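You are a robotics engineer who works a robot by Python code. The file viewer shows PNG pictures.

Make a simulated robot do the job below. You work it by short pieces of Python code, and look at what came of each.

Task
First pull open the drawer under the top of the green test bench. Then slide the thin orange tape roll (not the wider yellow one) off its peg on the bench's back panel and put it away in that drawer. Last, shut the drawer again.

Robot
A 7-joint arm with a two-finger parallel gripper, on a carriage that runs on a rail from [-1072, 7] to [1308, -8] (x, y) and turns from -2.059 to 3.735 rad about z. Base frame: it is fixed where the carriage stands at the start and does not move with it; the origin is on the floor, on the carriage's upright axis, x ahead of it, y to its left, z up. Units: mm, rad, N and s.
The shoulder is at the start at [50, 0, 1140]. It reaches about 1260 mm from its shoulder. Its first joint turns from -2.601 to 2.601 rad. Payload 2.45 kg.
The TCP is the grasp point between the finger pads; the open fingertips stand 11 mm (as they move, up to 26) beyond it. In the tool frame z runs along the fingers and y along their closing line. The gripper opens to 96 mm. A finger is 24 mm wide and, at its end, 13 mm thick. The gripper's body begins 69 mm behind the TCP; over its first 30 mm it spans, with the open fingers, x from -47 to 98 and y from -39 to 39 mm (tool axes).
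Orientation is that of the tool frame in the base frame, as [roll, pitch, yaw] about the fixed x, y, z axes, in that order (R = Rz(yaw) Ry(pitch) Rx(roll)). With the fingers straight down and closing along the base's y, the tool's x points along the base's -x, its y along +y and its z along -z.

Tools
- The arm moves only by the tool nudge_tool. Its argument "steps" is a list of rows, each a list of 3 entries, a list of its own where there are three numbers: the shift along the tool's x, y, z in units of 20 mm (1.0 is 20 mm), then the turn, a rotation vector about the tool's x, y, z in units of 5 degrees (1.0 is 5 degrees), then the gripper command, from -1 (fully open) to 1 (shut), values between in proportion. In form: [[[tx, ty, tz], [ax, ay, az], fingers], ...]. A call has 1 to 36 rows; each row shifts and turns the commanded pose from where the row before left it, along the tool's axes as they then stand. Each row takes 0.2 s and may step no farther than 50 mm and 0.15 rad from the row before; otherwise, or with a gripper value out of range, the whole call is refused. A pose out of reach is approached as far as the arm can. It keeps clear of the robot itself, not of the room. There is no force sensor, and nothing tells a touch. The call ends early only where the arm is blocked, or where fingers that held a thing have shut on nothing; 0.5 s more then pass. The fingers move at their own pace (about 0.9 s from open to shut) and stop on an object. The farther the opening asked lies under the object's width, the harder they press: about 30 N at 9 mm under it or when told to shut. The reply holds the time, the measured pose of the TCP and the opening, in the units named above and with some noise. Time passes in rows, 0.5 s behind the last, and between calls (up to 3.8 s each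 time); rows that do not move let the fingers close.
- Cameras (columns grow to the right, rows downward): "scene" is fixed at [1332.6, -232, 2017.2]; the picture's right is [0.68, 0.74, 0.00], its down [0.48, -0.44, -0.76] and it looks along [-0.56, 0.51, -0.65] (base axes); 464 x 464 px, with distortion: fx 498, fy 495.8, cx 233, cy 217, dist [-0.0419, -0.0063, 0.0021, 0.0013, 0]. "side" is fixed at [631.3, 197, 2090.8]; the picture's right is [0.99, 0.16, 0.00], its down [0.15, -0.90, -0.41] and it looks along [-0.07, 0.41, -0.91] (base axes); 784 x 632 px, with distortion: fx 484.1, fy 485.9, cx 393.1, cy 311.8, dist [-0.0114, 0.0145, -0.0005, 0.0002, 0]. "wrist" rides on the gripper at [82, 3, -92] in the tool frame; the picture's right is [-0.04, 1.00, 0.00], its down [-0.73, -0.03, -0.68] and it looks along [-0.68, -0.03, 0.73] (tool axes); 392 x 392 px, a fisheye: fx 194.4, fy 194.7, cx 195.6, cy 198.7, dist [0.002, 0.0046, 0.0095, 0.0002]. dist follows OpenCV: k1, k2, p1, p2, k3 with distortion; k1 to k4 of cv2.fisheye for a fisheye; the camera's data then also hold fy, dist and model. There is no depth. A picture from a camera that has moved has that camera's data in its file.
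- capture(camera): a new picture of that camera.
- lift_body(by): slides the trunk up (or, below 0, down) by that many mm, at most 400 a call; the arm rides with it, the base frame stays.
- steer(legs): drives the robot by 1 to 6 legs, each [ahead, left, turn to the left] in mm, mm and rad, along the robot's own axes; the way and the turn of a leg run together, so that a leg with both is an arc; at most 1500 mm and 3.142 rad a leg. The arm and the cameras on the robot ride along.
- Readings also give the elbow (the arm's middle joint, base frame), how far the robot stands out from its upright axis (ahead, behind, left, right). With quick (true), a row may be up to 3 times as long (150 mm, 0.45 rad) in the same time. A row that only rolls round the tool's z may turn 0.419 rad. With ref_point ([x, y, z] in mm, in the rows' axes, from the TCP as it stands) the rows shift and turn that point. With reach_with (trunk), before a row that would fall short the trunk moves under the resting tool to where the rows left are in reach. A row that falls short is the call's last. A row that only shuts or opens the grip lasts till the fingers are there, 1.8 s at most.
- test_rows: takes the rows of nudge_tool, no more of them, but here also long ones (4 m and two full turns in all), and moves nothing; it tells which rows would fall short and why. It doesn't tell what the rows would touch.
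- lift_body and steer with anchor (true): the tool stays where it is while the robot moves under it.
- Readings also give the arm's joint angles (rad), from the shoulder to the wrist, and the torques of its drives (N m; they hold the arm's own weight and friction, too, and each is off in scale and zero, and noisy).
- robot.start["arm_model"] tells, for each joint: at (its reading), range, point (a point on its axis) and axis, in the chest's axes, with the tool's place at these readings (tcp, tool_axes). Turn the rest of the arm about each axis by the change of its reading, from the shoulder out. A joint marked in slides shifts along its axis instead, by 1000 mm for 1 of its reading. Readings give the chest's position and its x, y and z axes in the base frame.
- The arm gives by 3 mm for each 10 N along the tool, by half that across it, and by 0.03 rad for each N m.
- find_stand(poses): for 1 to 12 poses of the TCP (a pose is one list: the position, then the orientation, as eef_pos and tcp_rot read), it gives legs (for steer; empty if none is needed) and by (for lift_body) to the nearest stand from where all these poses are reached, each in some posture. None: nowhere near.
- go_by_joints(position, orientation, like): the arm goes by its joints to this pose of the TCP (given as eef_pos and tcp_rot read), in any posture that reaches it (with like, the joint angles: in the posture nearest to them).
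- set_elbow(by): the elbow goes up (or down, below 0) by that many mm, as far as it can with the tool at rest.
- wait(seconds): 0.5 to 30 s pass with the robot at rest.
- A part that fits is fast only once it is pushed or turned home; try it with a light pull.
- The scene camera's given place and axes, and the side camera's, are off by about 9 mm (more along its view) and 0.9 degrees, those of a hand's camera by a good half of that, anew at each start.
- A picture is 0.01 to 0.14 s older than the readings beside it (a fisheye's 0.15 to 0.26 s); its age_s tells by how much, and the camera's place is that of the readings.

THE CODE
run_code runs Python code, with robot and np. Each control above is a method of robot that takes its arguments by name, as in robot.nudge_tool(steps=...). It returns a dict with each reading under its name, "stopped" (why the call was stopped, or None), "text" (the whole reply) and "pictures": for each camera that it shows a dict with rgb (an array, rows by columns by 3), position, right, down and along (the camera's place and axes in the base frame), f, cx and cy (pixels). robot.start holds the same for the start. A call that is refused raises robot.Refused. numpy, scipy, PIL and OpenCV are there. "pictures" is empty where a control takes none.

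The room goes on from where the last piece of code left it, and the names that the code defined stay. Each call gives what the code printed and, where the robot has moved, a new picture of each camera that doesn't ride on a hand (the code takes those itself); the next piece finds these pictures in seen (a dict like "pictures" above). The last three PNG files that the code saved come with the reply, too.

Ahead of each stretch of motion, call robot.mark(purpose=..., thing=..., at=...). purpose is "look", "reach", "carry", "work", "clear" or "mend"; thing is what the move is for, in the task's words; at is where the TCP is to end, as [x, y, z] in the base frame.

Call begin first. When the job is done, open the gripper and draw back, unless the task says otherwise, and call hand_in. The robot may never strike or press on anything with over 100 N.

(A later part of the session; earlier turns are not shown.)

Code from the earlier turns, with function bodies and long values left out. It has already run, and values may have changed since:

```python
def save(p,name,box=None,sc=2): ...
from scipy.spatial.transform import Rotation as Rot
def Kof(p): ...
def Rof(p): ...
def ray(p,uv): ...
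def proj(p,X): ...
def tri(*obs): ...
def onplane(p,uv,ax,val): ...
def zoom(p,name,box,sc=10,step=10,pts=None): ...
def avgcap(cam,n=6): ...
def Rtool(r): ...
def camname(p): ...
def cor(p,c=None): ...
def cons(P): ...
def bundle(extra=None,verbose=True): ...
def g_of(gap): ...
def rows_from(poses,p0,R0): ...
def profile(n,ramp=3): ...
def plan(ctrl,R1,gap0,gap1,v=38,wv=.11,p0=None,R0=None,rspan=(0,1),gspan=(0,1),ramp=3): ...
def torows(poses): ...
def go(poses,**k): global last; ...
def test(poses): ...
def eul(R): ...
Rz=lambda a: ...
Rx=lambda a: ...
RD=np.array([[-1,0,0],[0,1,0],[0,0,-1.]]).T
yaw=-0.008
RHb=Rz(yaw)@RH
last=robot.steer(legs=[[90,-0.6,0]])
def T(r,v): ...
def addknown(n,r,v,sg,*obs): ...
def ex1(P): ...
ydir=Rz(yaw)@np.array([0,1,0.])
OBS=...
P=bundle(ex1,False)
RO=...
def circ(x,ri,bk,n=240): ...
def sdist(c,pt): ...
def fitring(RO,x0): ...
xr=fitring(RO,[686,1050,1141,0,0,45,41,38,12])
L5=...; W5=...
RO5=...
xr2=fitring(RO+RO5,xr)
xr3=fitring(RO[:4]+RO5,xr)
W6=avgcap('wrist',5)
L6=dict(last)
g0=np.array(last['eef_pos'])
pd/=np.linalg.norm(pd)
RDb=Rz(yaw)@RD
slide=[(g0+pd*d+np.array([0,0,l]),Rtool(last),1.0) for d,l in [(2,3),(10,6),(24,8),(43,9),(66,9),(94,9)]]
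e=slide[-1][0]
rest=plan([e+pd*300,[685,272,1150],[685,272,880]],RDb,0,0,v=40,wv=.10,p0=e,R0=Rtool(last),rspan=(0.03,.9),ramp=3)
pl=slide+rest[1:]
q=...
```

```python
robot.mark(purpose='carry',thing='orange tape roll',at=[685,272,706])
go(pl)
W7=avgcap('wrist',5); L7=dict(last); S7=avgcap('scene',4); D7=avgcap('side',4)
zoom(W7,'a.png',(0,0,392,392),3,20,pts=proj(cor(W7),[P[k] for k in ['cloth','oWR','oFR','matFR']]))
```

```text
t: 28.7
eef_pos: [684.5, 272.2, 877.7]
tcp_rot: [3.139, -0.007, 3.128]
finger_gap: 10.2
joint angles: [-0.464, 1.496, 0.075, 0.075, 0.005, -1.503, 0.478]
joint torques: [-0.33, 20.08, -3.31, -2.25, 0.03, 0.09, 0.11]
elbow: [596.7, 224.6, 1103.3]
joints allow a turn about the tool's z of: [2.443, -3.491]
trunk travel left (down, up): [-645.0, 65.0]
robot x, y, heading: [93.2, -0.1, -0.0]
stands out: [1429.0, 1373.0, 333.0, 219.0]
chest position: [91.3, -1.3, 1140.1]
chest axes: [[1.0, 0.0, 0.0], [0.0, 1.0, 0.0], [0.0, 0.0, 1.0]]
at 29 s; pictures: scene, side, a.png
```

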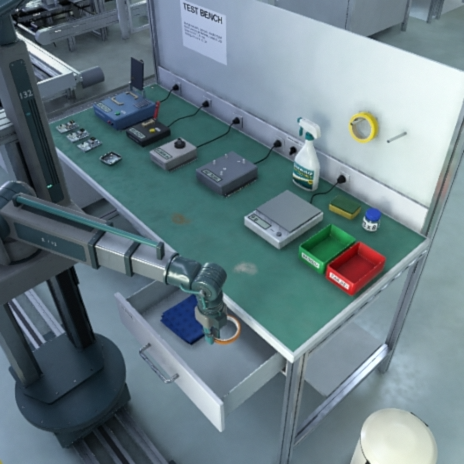

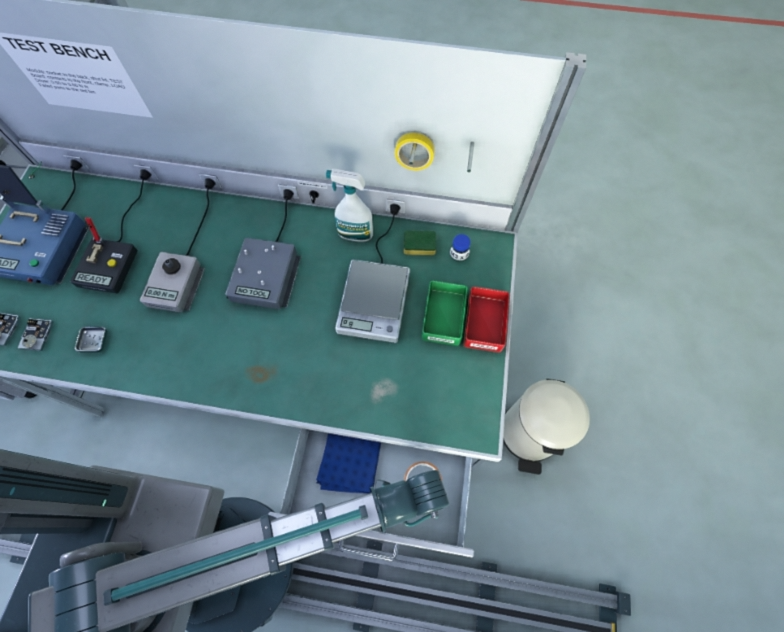

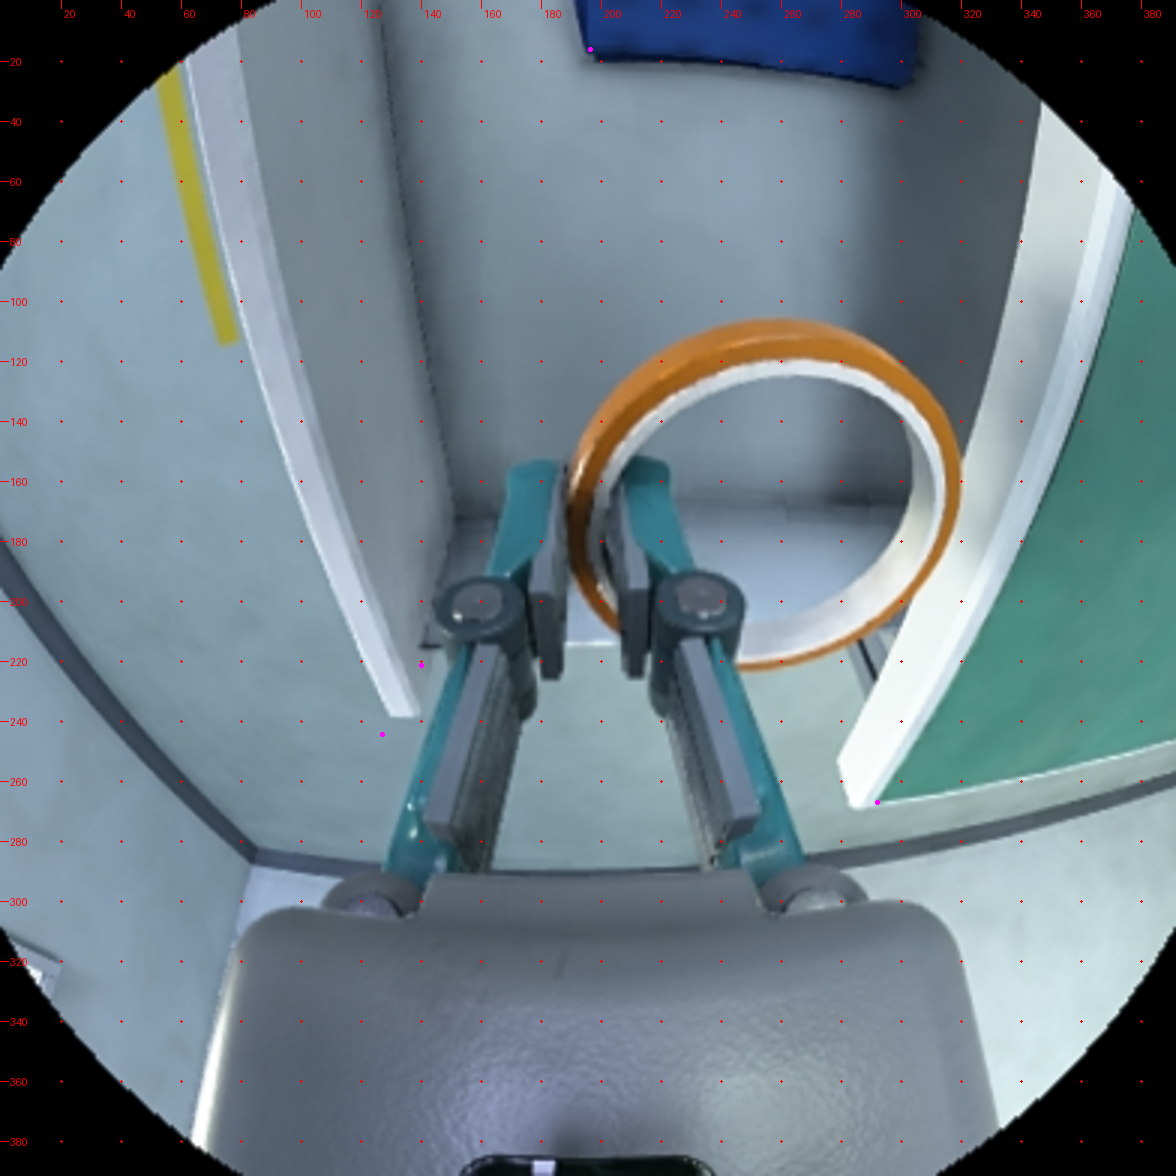

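```python
OBS+=[('oFR',W7,(129.3,238.5),.7),('oWR',W7,(139.5,215.3),1),('matFR',W7,(291.3,267.5),.7),('cloth',W7,(195,18),1.5)]
P=bundle(ex1,False)
for k in ['oFR','oWR','matFR','cloth','drBR','hR']: print(k,P[k].round(1))
Wc=cor(W7)
print('floor corner',onplane(Wc,(151,172),0,P['oWR'][0]-1),onplane(Wc,(151,172),1,P['oWR'][1]))
print('front inner top',onplane(Wc,(85,60),2,P['oFR'][2]),'floor line',onplane(Wc,(132.7,60),1,P['oWR'][1]+1.5))
print('edge',onplane(Wc,(352,120),2,P['matFR'][2]))
def enh(p,lo,hi):
    q=dict(p); q['rgb']=np.clip((p['rgb']-lo)/(hi-lo)*255,0,255); return q
zoom(enh(W7,40,170),'a.png',(110,0,330,230),5)
```

```text
oFR [823.7 173.  809.4]
oWR [802.  190.9 785.4]
matFR [859.5 406.4 848.3]
cloth [560.1 280.7 692.5]
drBR [827.6 418.5 663.4]
hR [644.4 380.5 736.4]
floor corner [801.  189.  679.9] [796.9 190.9 685.9]
front inner top [600.1 191.2 809.4] floor line [608.7 192.4 680.5]
edge [643.7 392.4 848.3]
at 29 s; pictures: a.png
```

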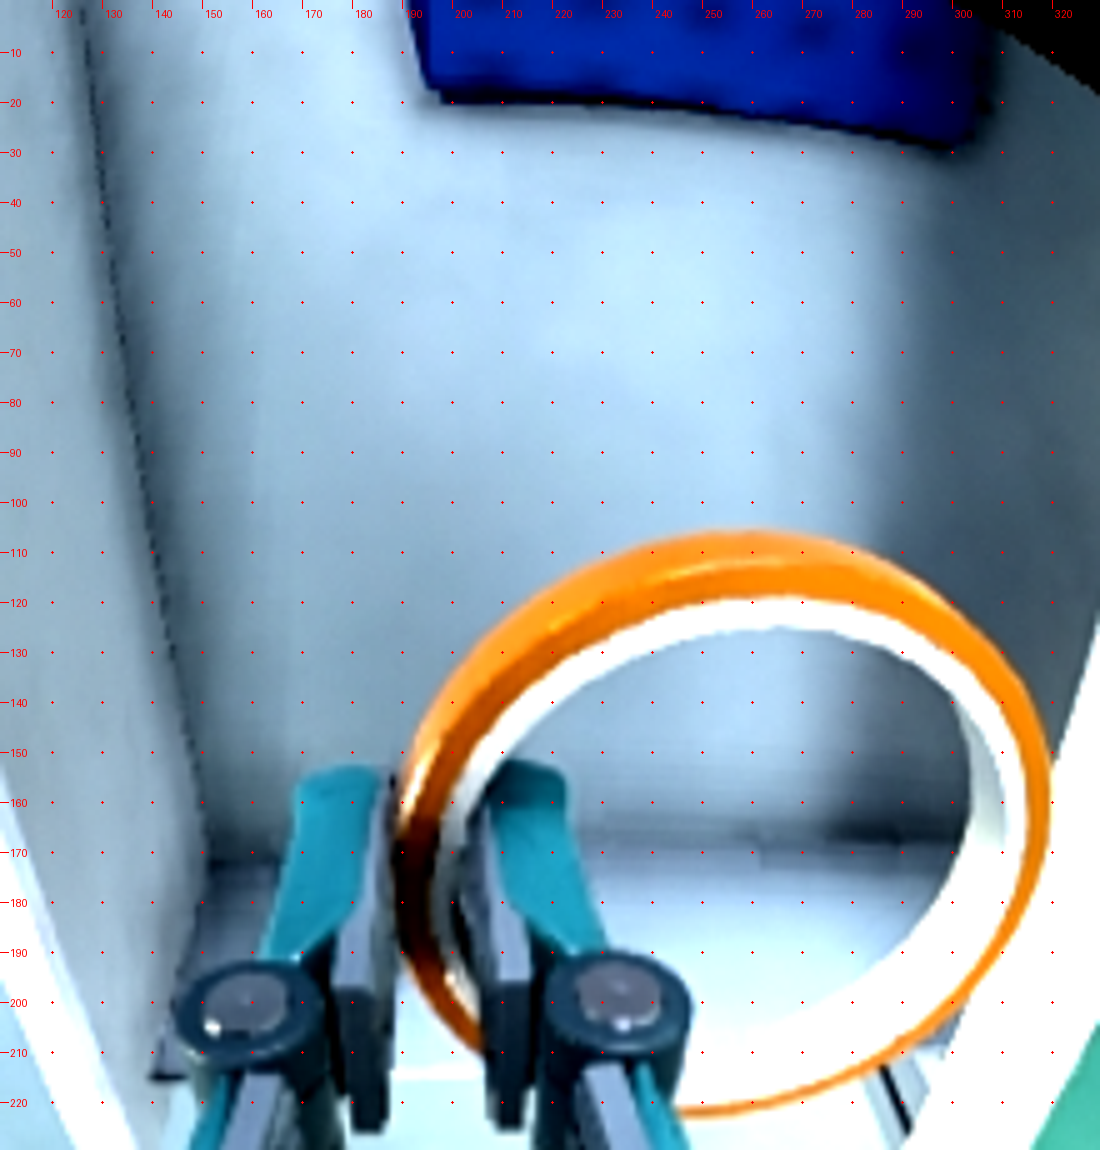

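```python
robot.mark(purpose='carry',thing='orange tape roll',at=[685,272,707])
pl=plan([[685,272,723]],RDb,0,0,v=30,ramp=3)
t=robot.test_rows(steps=torows(pl))['text']; print(len(pl),t)
if 'every row' in t:
    go(pl)
    W8=avgcap('wrist',5); L8=dict(last); S8=avgcap('scene',4)
    zoom(W8,'a.png',(0,0,392,392),3,20,pts=proj(cor(W8),[P[k] for k in ['cloth','oWR','oFR']]+[[801,189,680]]))
    zoom(S8,'b.png',(150,270,290,420),7)
```

```text
8 every row is in reach
t: 30.8
eef_pos: [684.1, 271.9, 725.6]
tcp_rot: [-3.137, -0.002, 3.138]
finger_gap: 10.2
joint angles: [-0.466, 1.257, 0.091, 0.091, -0.003, -1.26, 0.473]
joint torques: [0.04, 20.15, -12.74, -9.56, -0.01, 0.15, 0.09]
elbow: [599.8, 228.9, 974.7]
joints allow a turn about the tool's z of: [2.443, -3.491]
trunk travel left (down, up): [-645.0, 65.0]
robot x, y, heading: [93.2, -0.1, -0.0]
stands out: [1429.0, 1373.0, 333.0, 219.0]
chest position: [91.3, -1.3, 1140.1]
chest axes: [[1.0, 0.0, 0.0], [0.0, 1.0, 0.0], [0.0, 0.0, 1.0]]
at 31 s; pictures: scene, side, a.png, b.png
```

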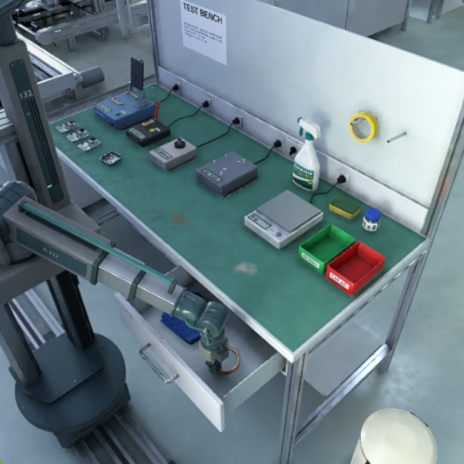

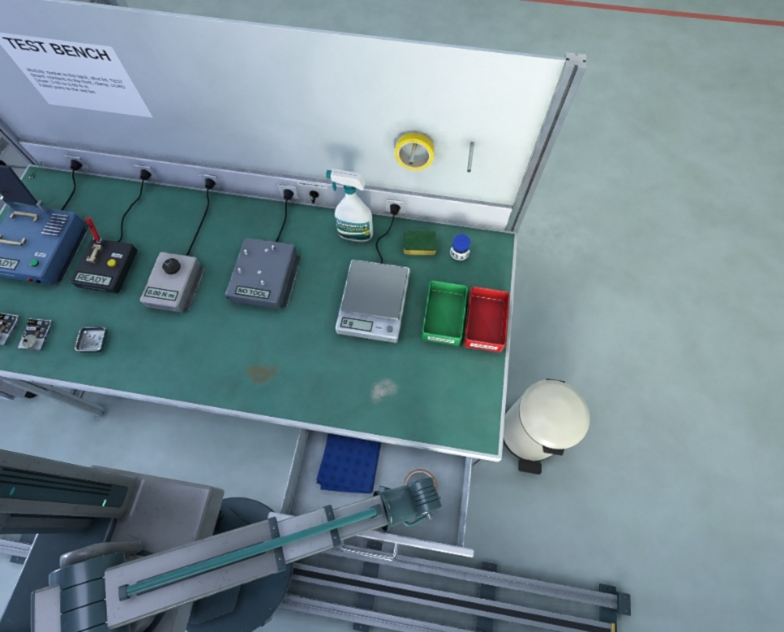

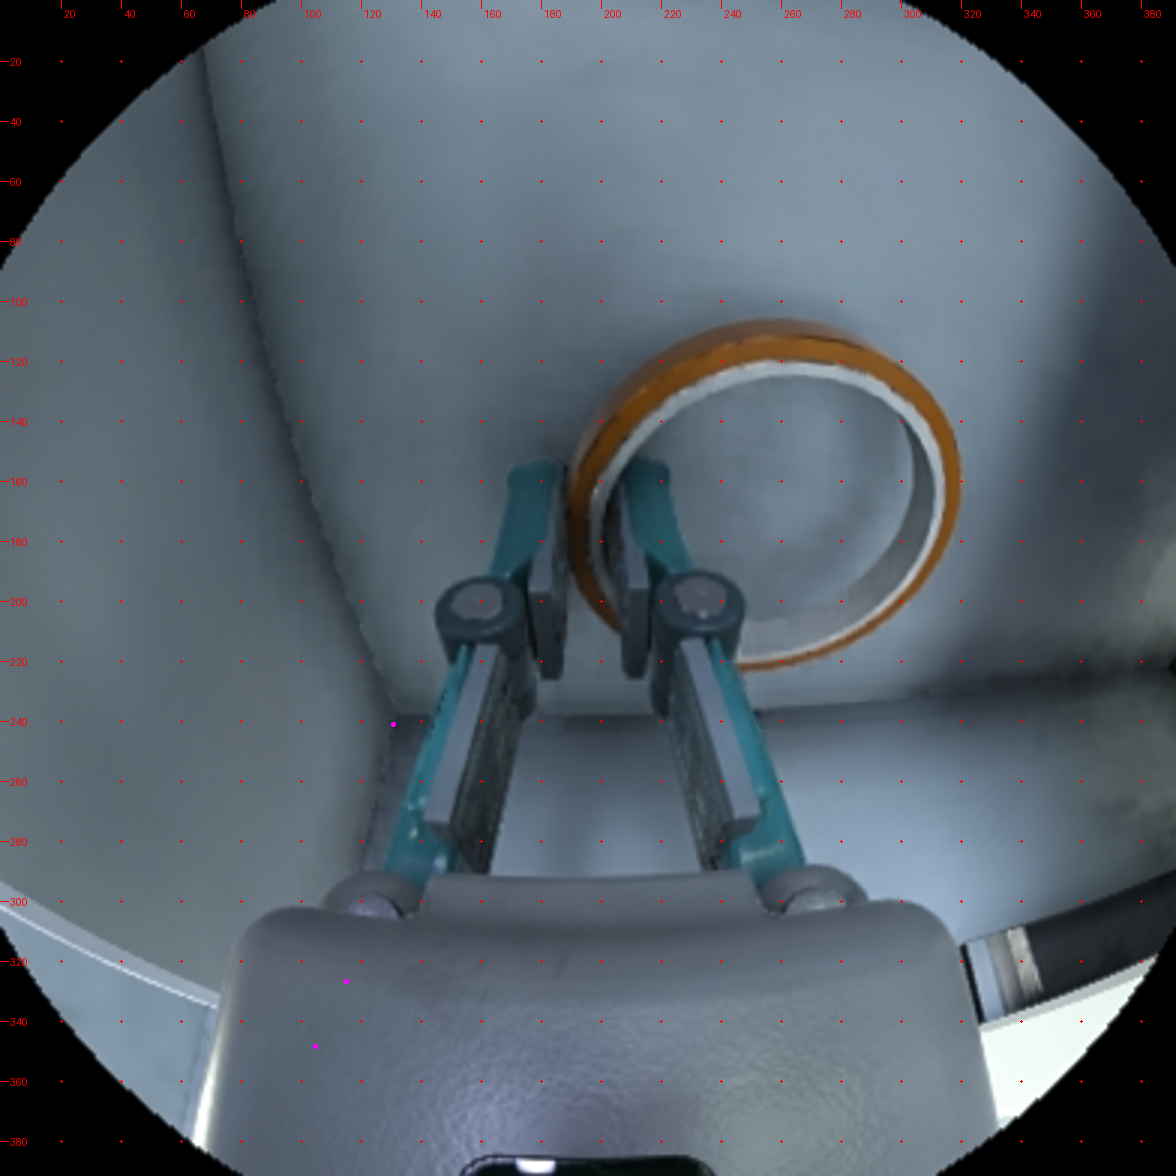

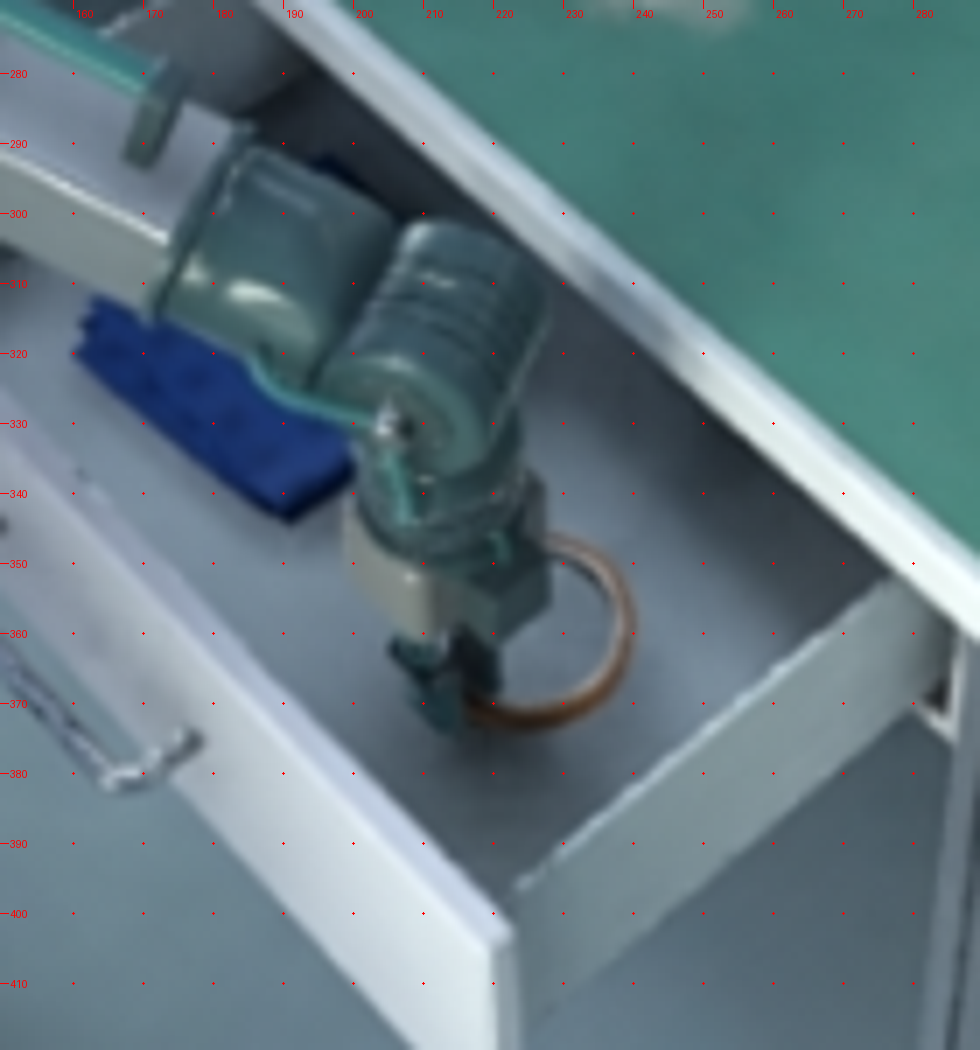

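```python
print(tri((cor(W7),(151,171.8)),(cor(W8),(131.5,237.5))))
for z in (672,676,680,684):
    print(z,[onplane(cor(W7),uv,2,z)[:2] for uv in[(132.7,60),(142.3,120),(260,169)]],[onplane(cor(W8),uv,2,z)[:2] for uv in[(75.3,60),(91,120),(252,236.5)]])
for W,L in((W7,L7),(W8,L8),(W6,L6),(W5,L5)): print(Rtool(L).T@(W['position']-np.array(L['eef_pos'])))
```

```text
(array([807.2, 186.1, 669.9]), [0.0, 0.0])
672 [array([608.6, 189.8]), array([705.1, 189.7]), array([808.8, 389.1])] [array([601.1, 190.4]), array([651.3, 191.3]), array([807.1, 339.9])]
676 [array([608.6, 191. ]), array([703.8, 190.9]), array([806. , 387.6])] [array([601.4, 192.9]), array([650.2, 193.8]), array([801.5, 338.1])]
680 [array([608.7, 192.2]), array([702.5, 192.1]), array([803.3, 386. ])] [array([601.7, 195.4]), array([649. , 196.3]), array([795.9, 336.3])]
684 [array([608.7, 193.4]), array([701.2, 193.3]), array([800.6, 384.5])] [array([602. , 197.9]), array([647.9, 198.7]), array([790.3, 334.5])]
[ 81.19364977   3.64167625 -91.12474653]
[ 79.59781407   3.99838584 -90.66030502]
[ 78.99881671   2.78521742 -91.2838952 ]
[ 81.2519325    2.53950882 -89.57083432]
at 31 s; pictures: none, as the robot has not moved
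```

```python
robot.mark(purpose='carry',thing='orange tape roll',at=[684,272,700])
q=np.array(last['eef_pos'])+[0,0,-25.5]
go(plan([q],Rtool(last),0,0,v=9,ramp=2))
W9=avgcap('wrist',5); L9=dict(last); S9=avgcap('scene',4)
zoom(W9,'a.png',(0,0,392,392),3,20,pts=proj(cor(W9),[[807.2,186.1,669.9]]))
zoom(S9,'b.png',(150,270,290,420),7)
```

```text
t: 32.1
eef_pos: [684.9, 272.5, 699.6]
tcp_rot: [-3.137, -0.002, 3.138]
finger_gap: 10.2
joint angles: [-0.466, 1.222, 0.094, 0.094, -0.003, -1.223, 0.473]
joint torques: [0.5, 17.94, -12.72, -8.87, 0.09, 0.11, 0.09]
elbow: [601.0, 234.1, 951.9]
joints allow a turn about the tool's z of: [2.443, -3.491]
trunk travel left (down, up): [-645.0, 65.0]
robot x, y, heading: [93.2, -0.1, -0.0]
stands out: [1429.0, 1373.0, 333.0, 218.0]
chest position: [91.1, -1.4, 1140.2]
chest axes: [[1.0, 0.0, 0.0002], [0.0, 1.0, 0.0001], [-0.0002, -0.0001, 1.0]]
at 32 s; pictures: scene, side, a.png, b.png
```

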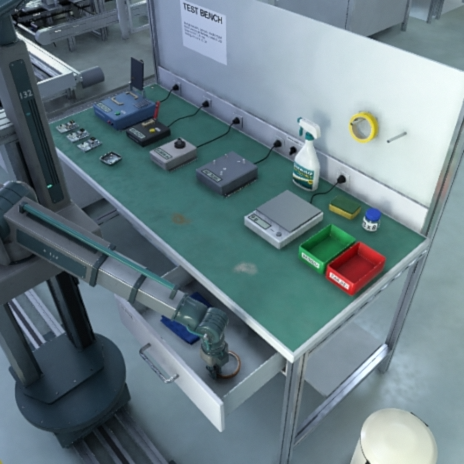

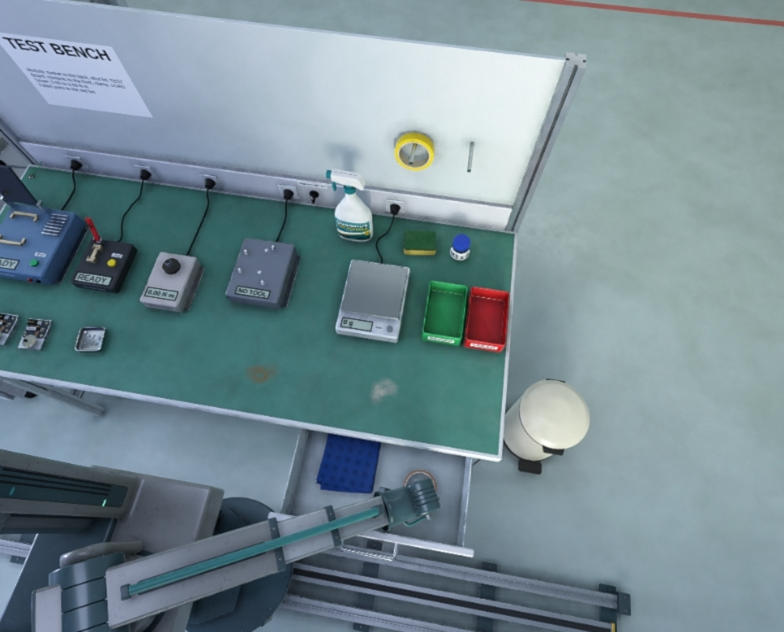

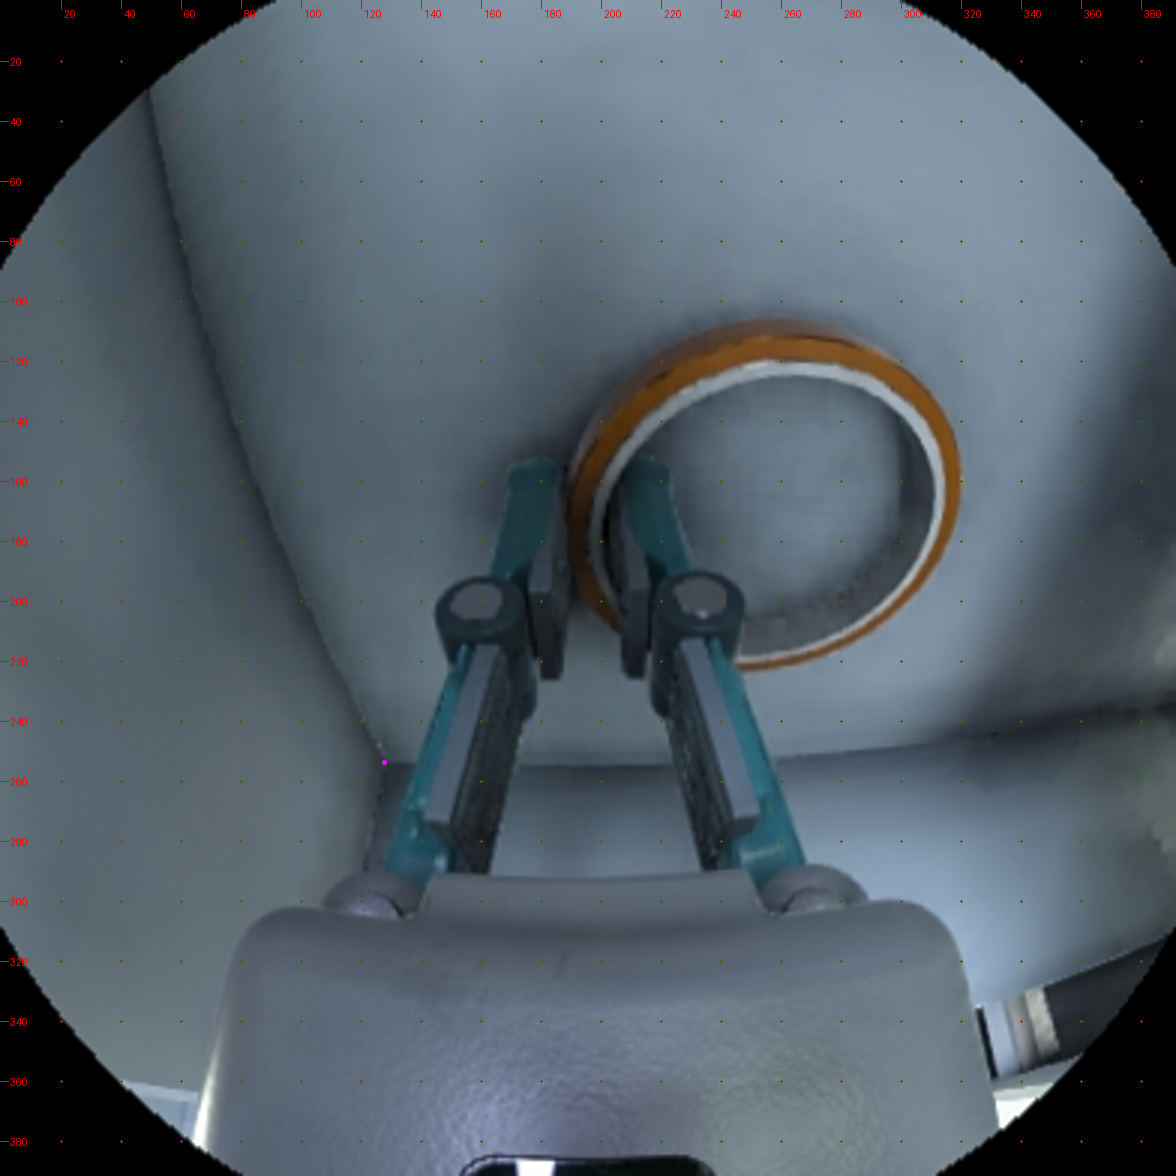

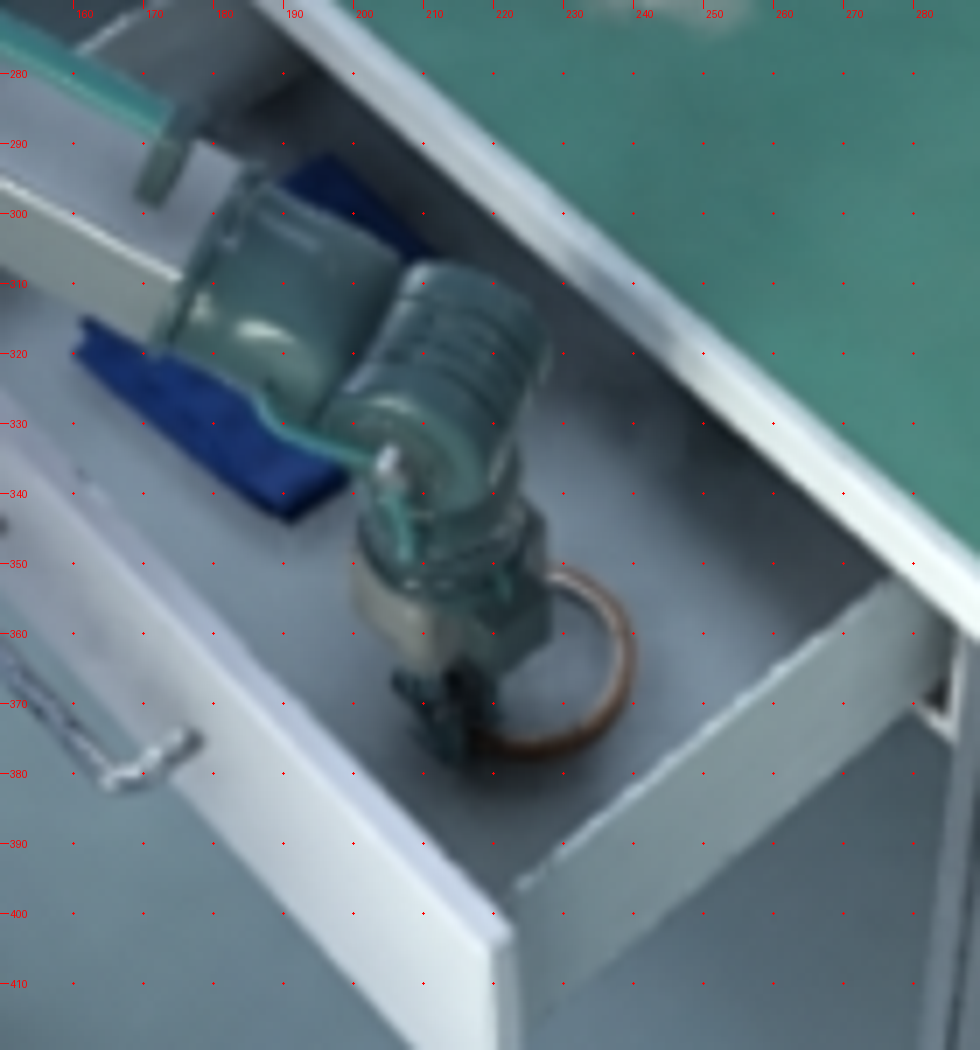

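```python
robot.mark(purpose='clear',thing='orange tape roll',at=[678,250,870])
q=np.array(last['eef_pos'])
pl=[(q,Rtool(last),g_of(30))]+plan([[685,272,830],[678,250,870]],Rtool(last),30,38,v=36,ramp=3,gspan=(.3,1))
go(pl)
W10=avgcap('wrist',3); L10=dict(last)
zoom(W10,'a.png',(0,0,392,392),2,20)
pl=plan([[650,110,930],[590,10,830],[574,0,725],[574,75,736],[573.8,128.5,736.3]],RHb,38,38,v=36,wv=.125,rspan=(0,.78),ramp=3)
def boxd(p,lo,hi): return np.linalg.norm(np.maximum(np.maximum(np.array(lo)-p,p-np.array(hi)),0),axis=1).min()
hand=np.array([[x,sg*y,z] for x in(-12,12) for sg in(-1,1) for y,z in[(19,26),(32,26),(19,10),(19,0),(19,-15),(45,-18),(45,-45)]]+[[x,y,z] for x in(-47,98) for y in(-45,45) for z in(-69,-130,-260)])
for q,Q,g in pl:
    hp=q+hand@Q.T; print(q.round(0),'front',round(boxd(hp,[320,170,660],[826,192,811])),'bar',round(boxd(hp,[498,124,730],[650,172,743])))
test(pl)
```

```text
t: 34.8
eef_pos: [676.5, 247.9, 869.8]
tcp_rot: [-3.14, 0.001, 3.135]
finger_gap: 37.3
joint angles: [-0.435, 1.48, 0.068, 0.068, -0.002, -1.48, 0.442]
joint torques: [0.19, 20.26, -4.33, -3.18, -0.07, -0.08, 0.1]
elbow: [588.9, 205.5, 1093.3]
joints allow a turn about the tool's z of: [2.443, -3.316]
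trunk travel left (down, up): [-645.0, 65.0]
robot x, y, heading: [93.2, -0.1, -0.0]
stands out: [1429.0, 1373.0, 333.0, 218.0]
chest position: [91.2, -1.3, 1140.1]
chest axes: [[1.0, 0.0, 0.0], [0.0, 1.0, 0.0], [0.0, 0.0, 1.0]]
[675. 241. 873.] front 39 bar 110
[671. 224. 878.] front 39 bar 110
[666. 200. 884.] front 41 bar 109
[659. 177. 886.] front 43 bar 108
[652. 157. 884.] front 46 bar 104
[646. 138. 881.] front 51 bar 99
[639. 121. 875.] front 57 bar 92
[632. 105. 868.] front 62 bar 86
[625.  90. 858.] front 67 bar 81
[618.  75. 846.] front 74 bar 75
[610.  63. 832.] front 81 bar 70
[602.  51. 815.] front 90 bar 66
[593.  43. 792.] front 97 bar 61
[582.  45. 762.] front 98 bar 53
[575.  72. 741.] front 72 bar 27
[574. 102. 736.] front 42 bar 12
[574. 121. 736.] front 23 bar 12
[574. 128. 736.] front 15 bar 12
18 every row is in reach
at 35 s; pictures: scene, side, a.png
```

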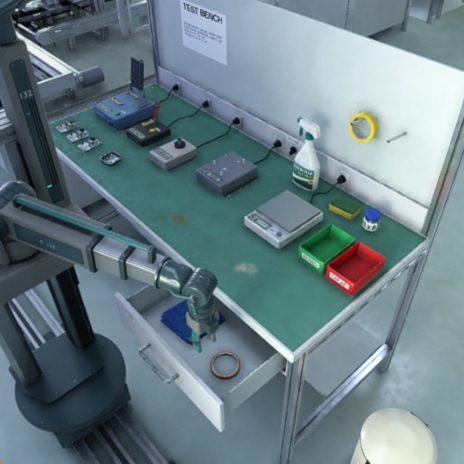

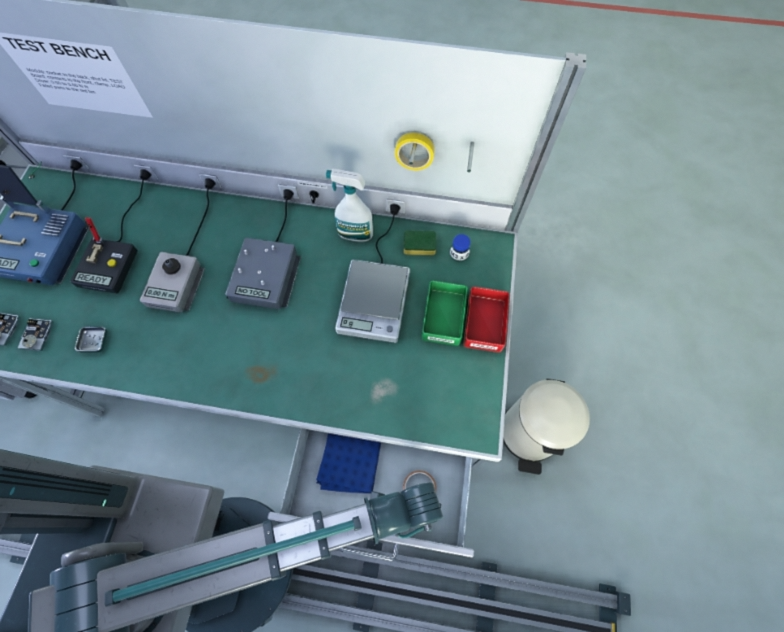

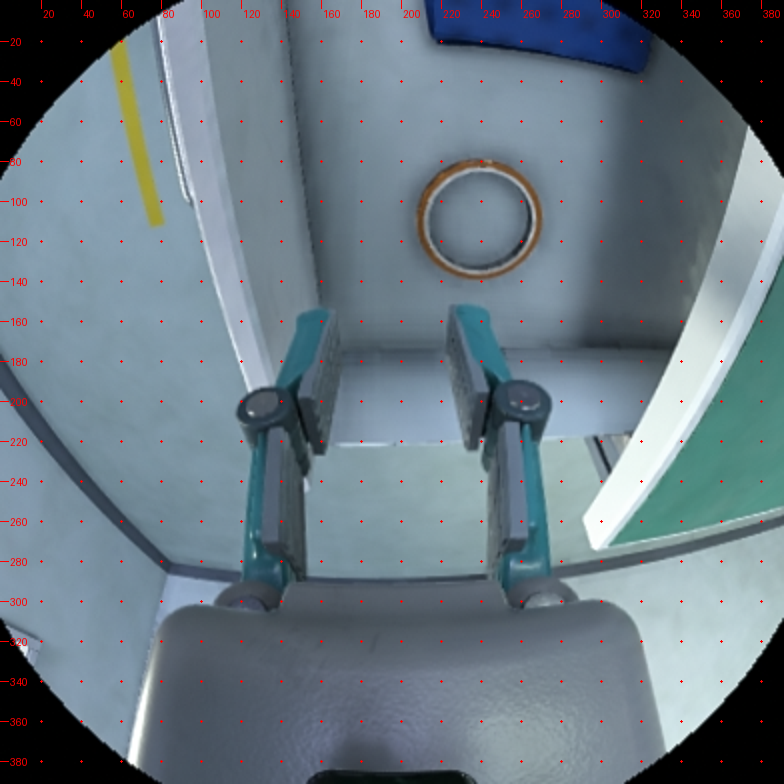

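```python
robot.mark(purpose='reach',thing='drawer handle',at=[574,128.5,736])
pl=plan([[650,110,930],[590,20,820],[574,10,725],[574,75,736],[573.8,128.5,736.3]],RHb,38,46,v=28,wv=.125,rspan=(0,.78),gspan=(0,.3),ramp=3)
t=robot.test_rows(steps=torows(pl))['text']; print(len(pl),t)
if 'every row' in t:
    go(pl)
    W11=avgcap('wrist',3); L11=dict(last)
    zoom(W11,'a.png',(0,0,392,392),3,20)
```

```text
19 every row is in reach
t: 39.1
eef_pos: [574.4, 129.3, 736.9]
tcp_rot: [1.573, 0.0, 3.135]
finger_gap: 44.4
joint angles: [0.197, 0.831, 0.07, 0.07, 1.44, -1.71, -0.749]
joint torques: [-0.58, 13.82, -26.79, -20.41, 1.12, -0.91, 0.13]
elbow: [500.9, -69.4, 806.1]
joints allow a turn about the tool's z of: [3.665, -2.269]
trunk travel left (down, up): [-645.0, 65.0]
robot x, y, heading: [93.2, -0.1, -0.0]
stands out: [1429.0, 1373.0, 333.0, 219.0]
chest position: [91.2, -1.3, 1140.1]
chest axes: [[1.0, 0.0, 0.0], [0.0, 1.0, 0.0], [0.0, 0.0, 1.0]]
at 39 s; pictures: scene, side, a.png
```

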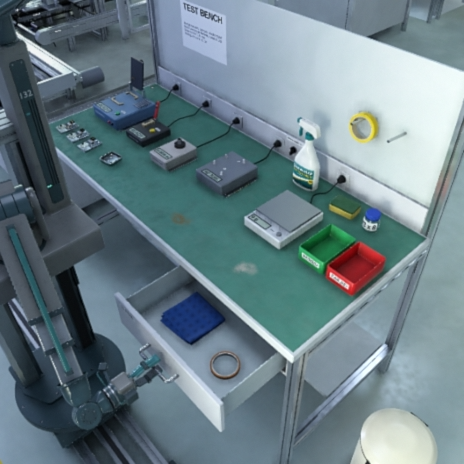

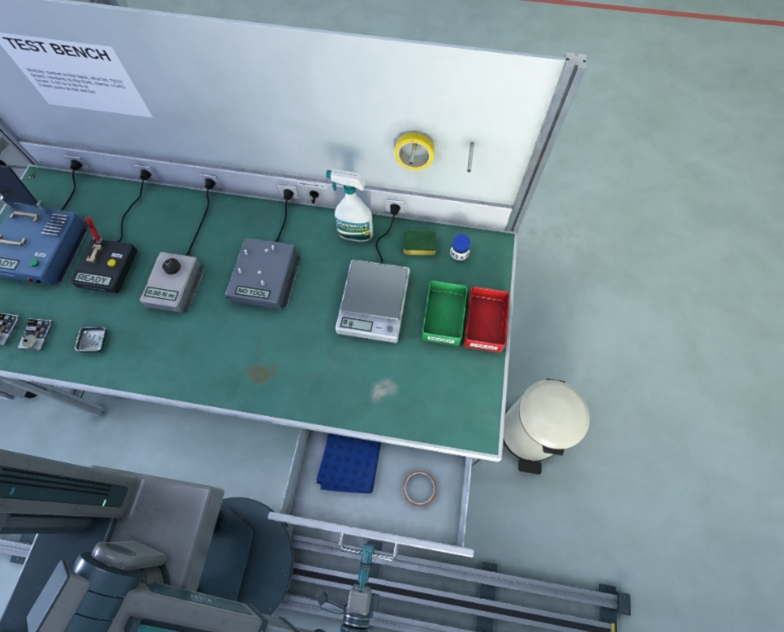

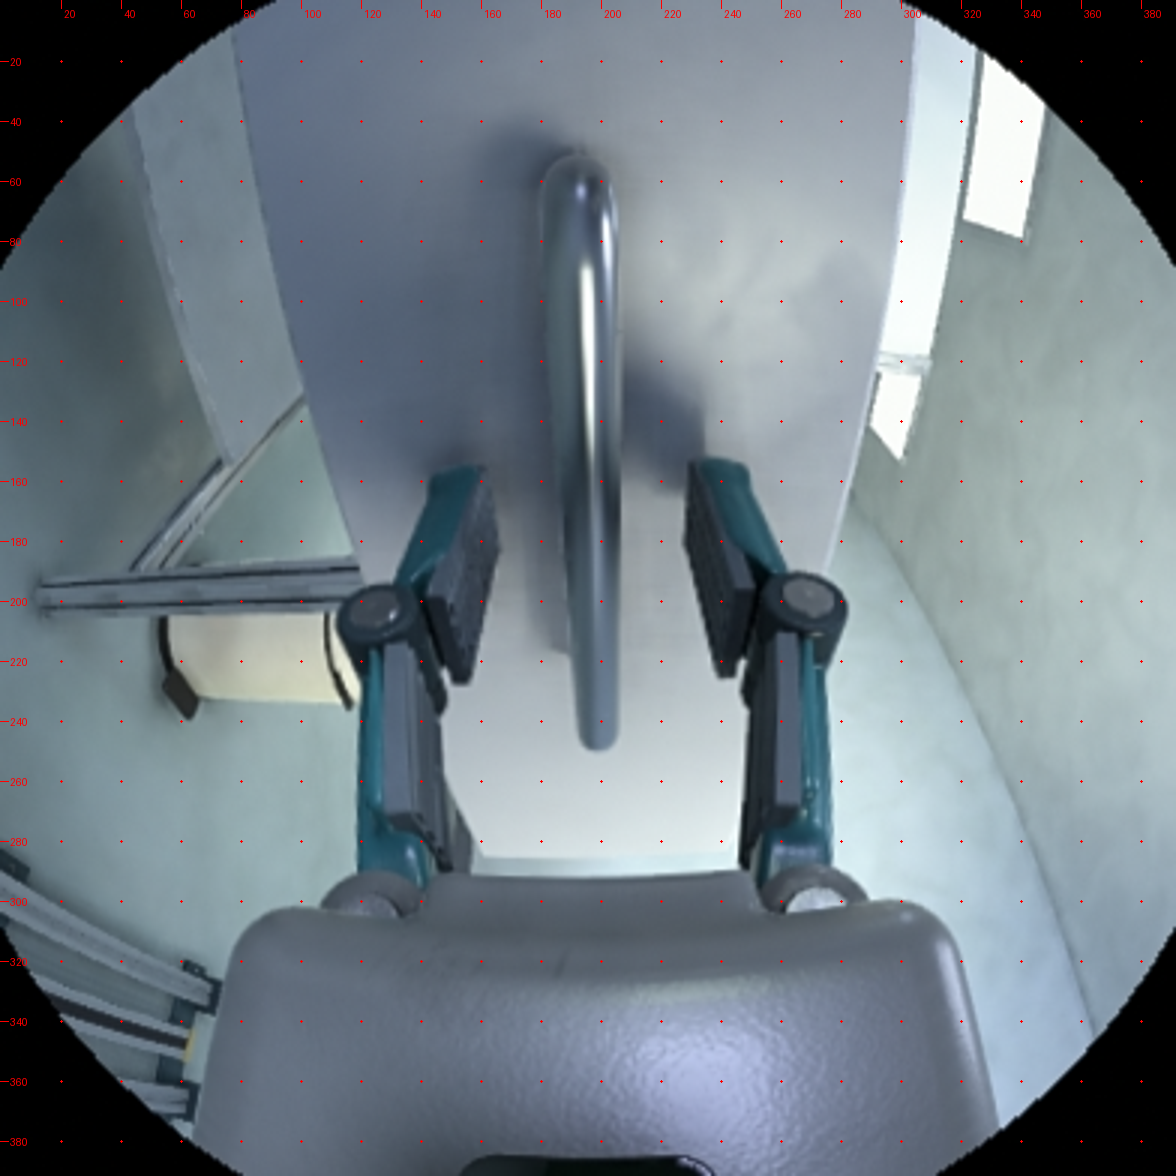

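```python
q=np.array(last['eef_pos']); tgt=q+252.5*ydir; tgt[2]=q[2]-0.3
robot.mark(purpose='work',thing='drawer',at=[float(x) for x in tgt])
st=np.array([3,8,14,19,22,22,22,22,22,22,21,18,14,10,7,4,2.5]); f=np.cumsum(st)/st.sum()
pl=[(q,Rtool(last),1.0)]+[(q+(tgt-q)*x,Rtool(last),1.0) for x in f]
go(pl)
W12=avgcap('wrist',3); L12=dict(last); S12=avgcap('scene',4); D12=avgcap('side',4)
zoom(W12,'a.png',(0,0,392,392),3,20)
zoom(D12,'b.png',(340,410,520,490),8)
zoom(S12,'c.png',(170,255,310,395),8)
```

```text
t: 43.6
eef_pos: [576.6, 377.4, 735.8]
tcp_rot: [1.573, -0.002, 3.129]
finger_gap: 11.2
joint angles: [-0.36, 0.855, 0.077, 0.077, 1.819, -1.292, -0.75]
joint torques: [-3.39, 19.03, -22.09, -15.64, 1.32, -0.9, 0.17]
elbow: [503.1, 134.4, 801.6]
joints allow a turn about the tool's z of: [3.665, -2.269]
trunk travel left (down, up): [-645.0, 65.0]
robot x, y, heading: [93.2, -0.1, -0.0]
stands out: [1429.0, 1372.0, 405.0, 218.0]
chest position: [89.4, -2.1, 1141.1]
chest axes: [[1.0, -0.0006, 0.0001], [0.0006, 1.0, 0.0006], [-0.0001, -0.0006, 1.0]]
at 44 s; pictures: scene, side, a.png, b.png, c.png
```

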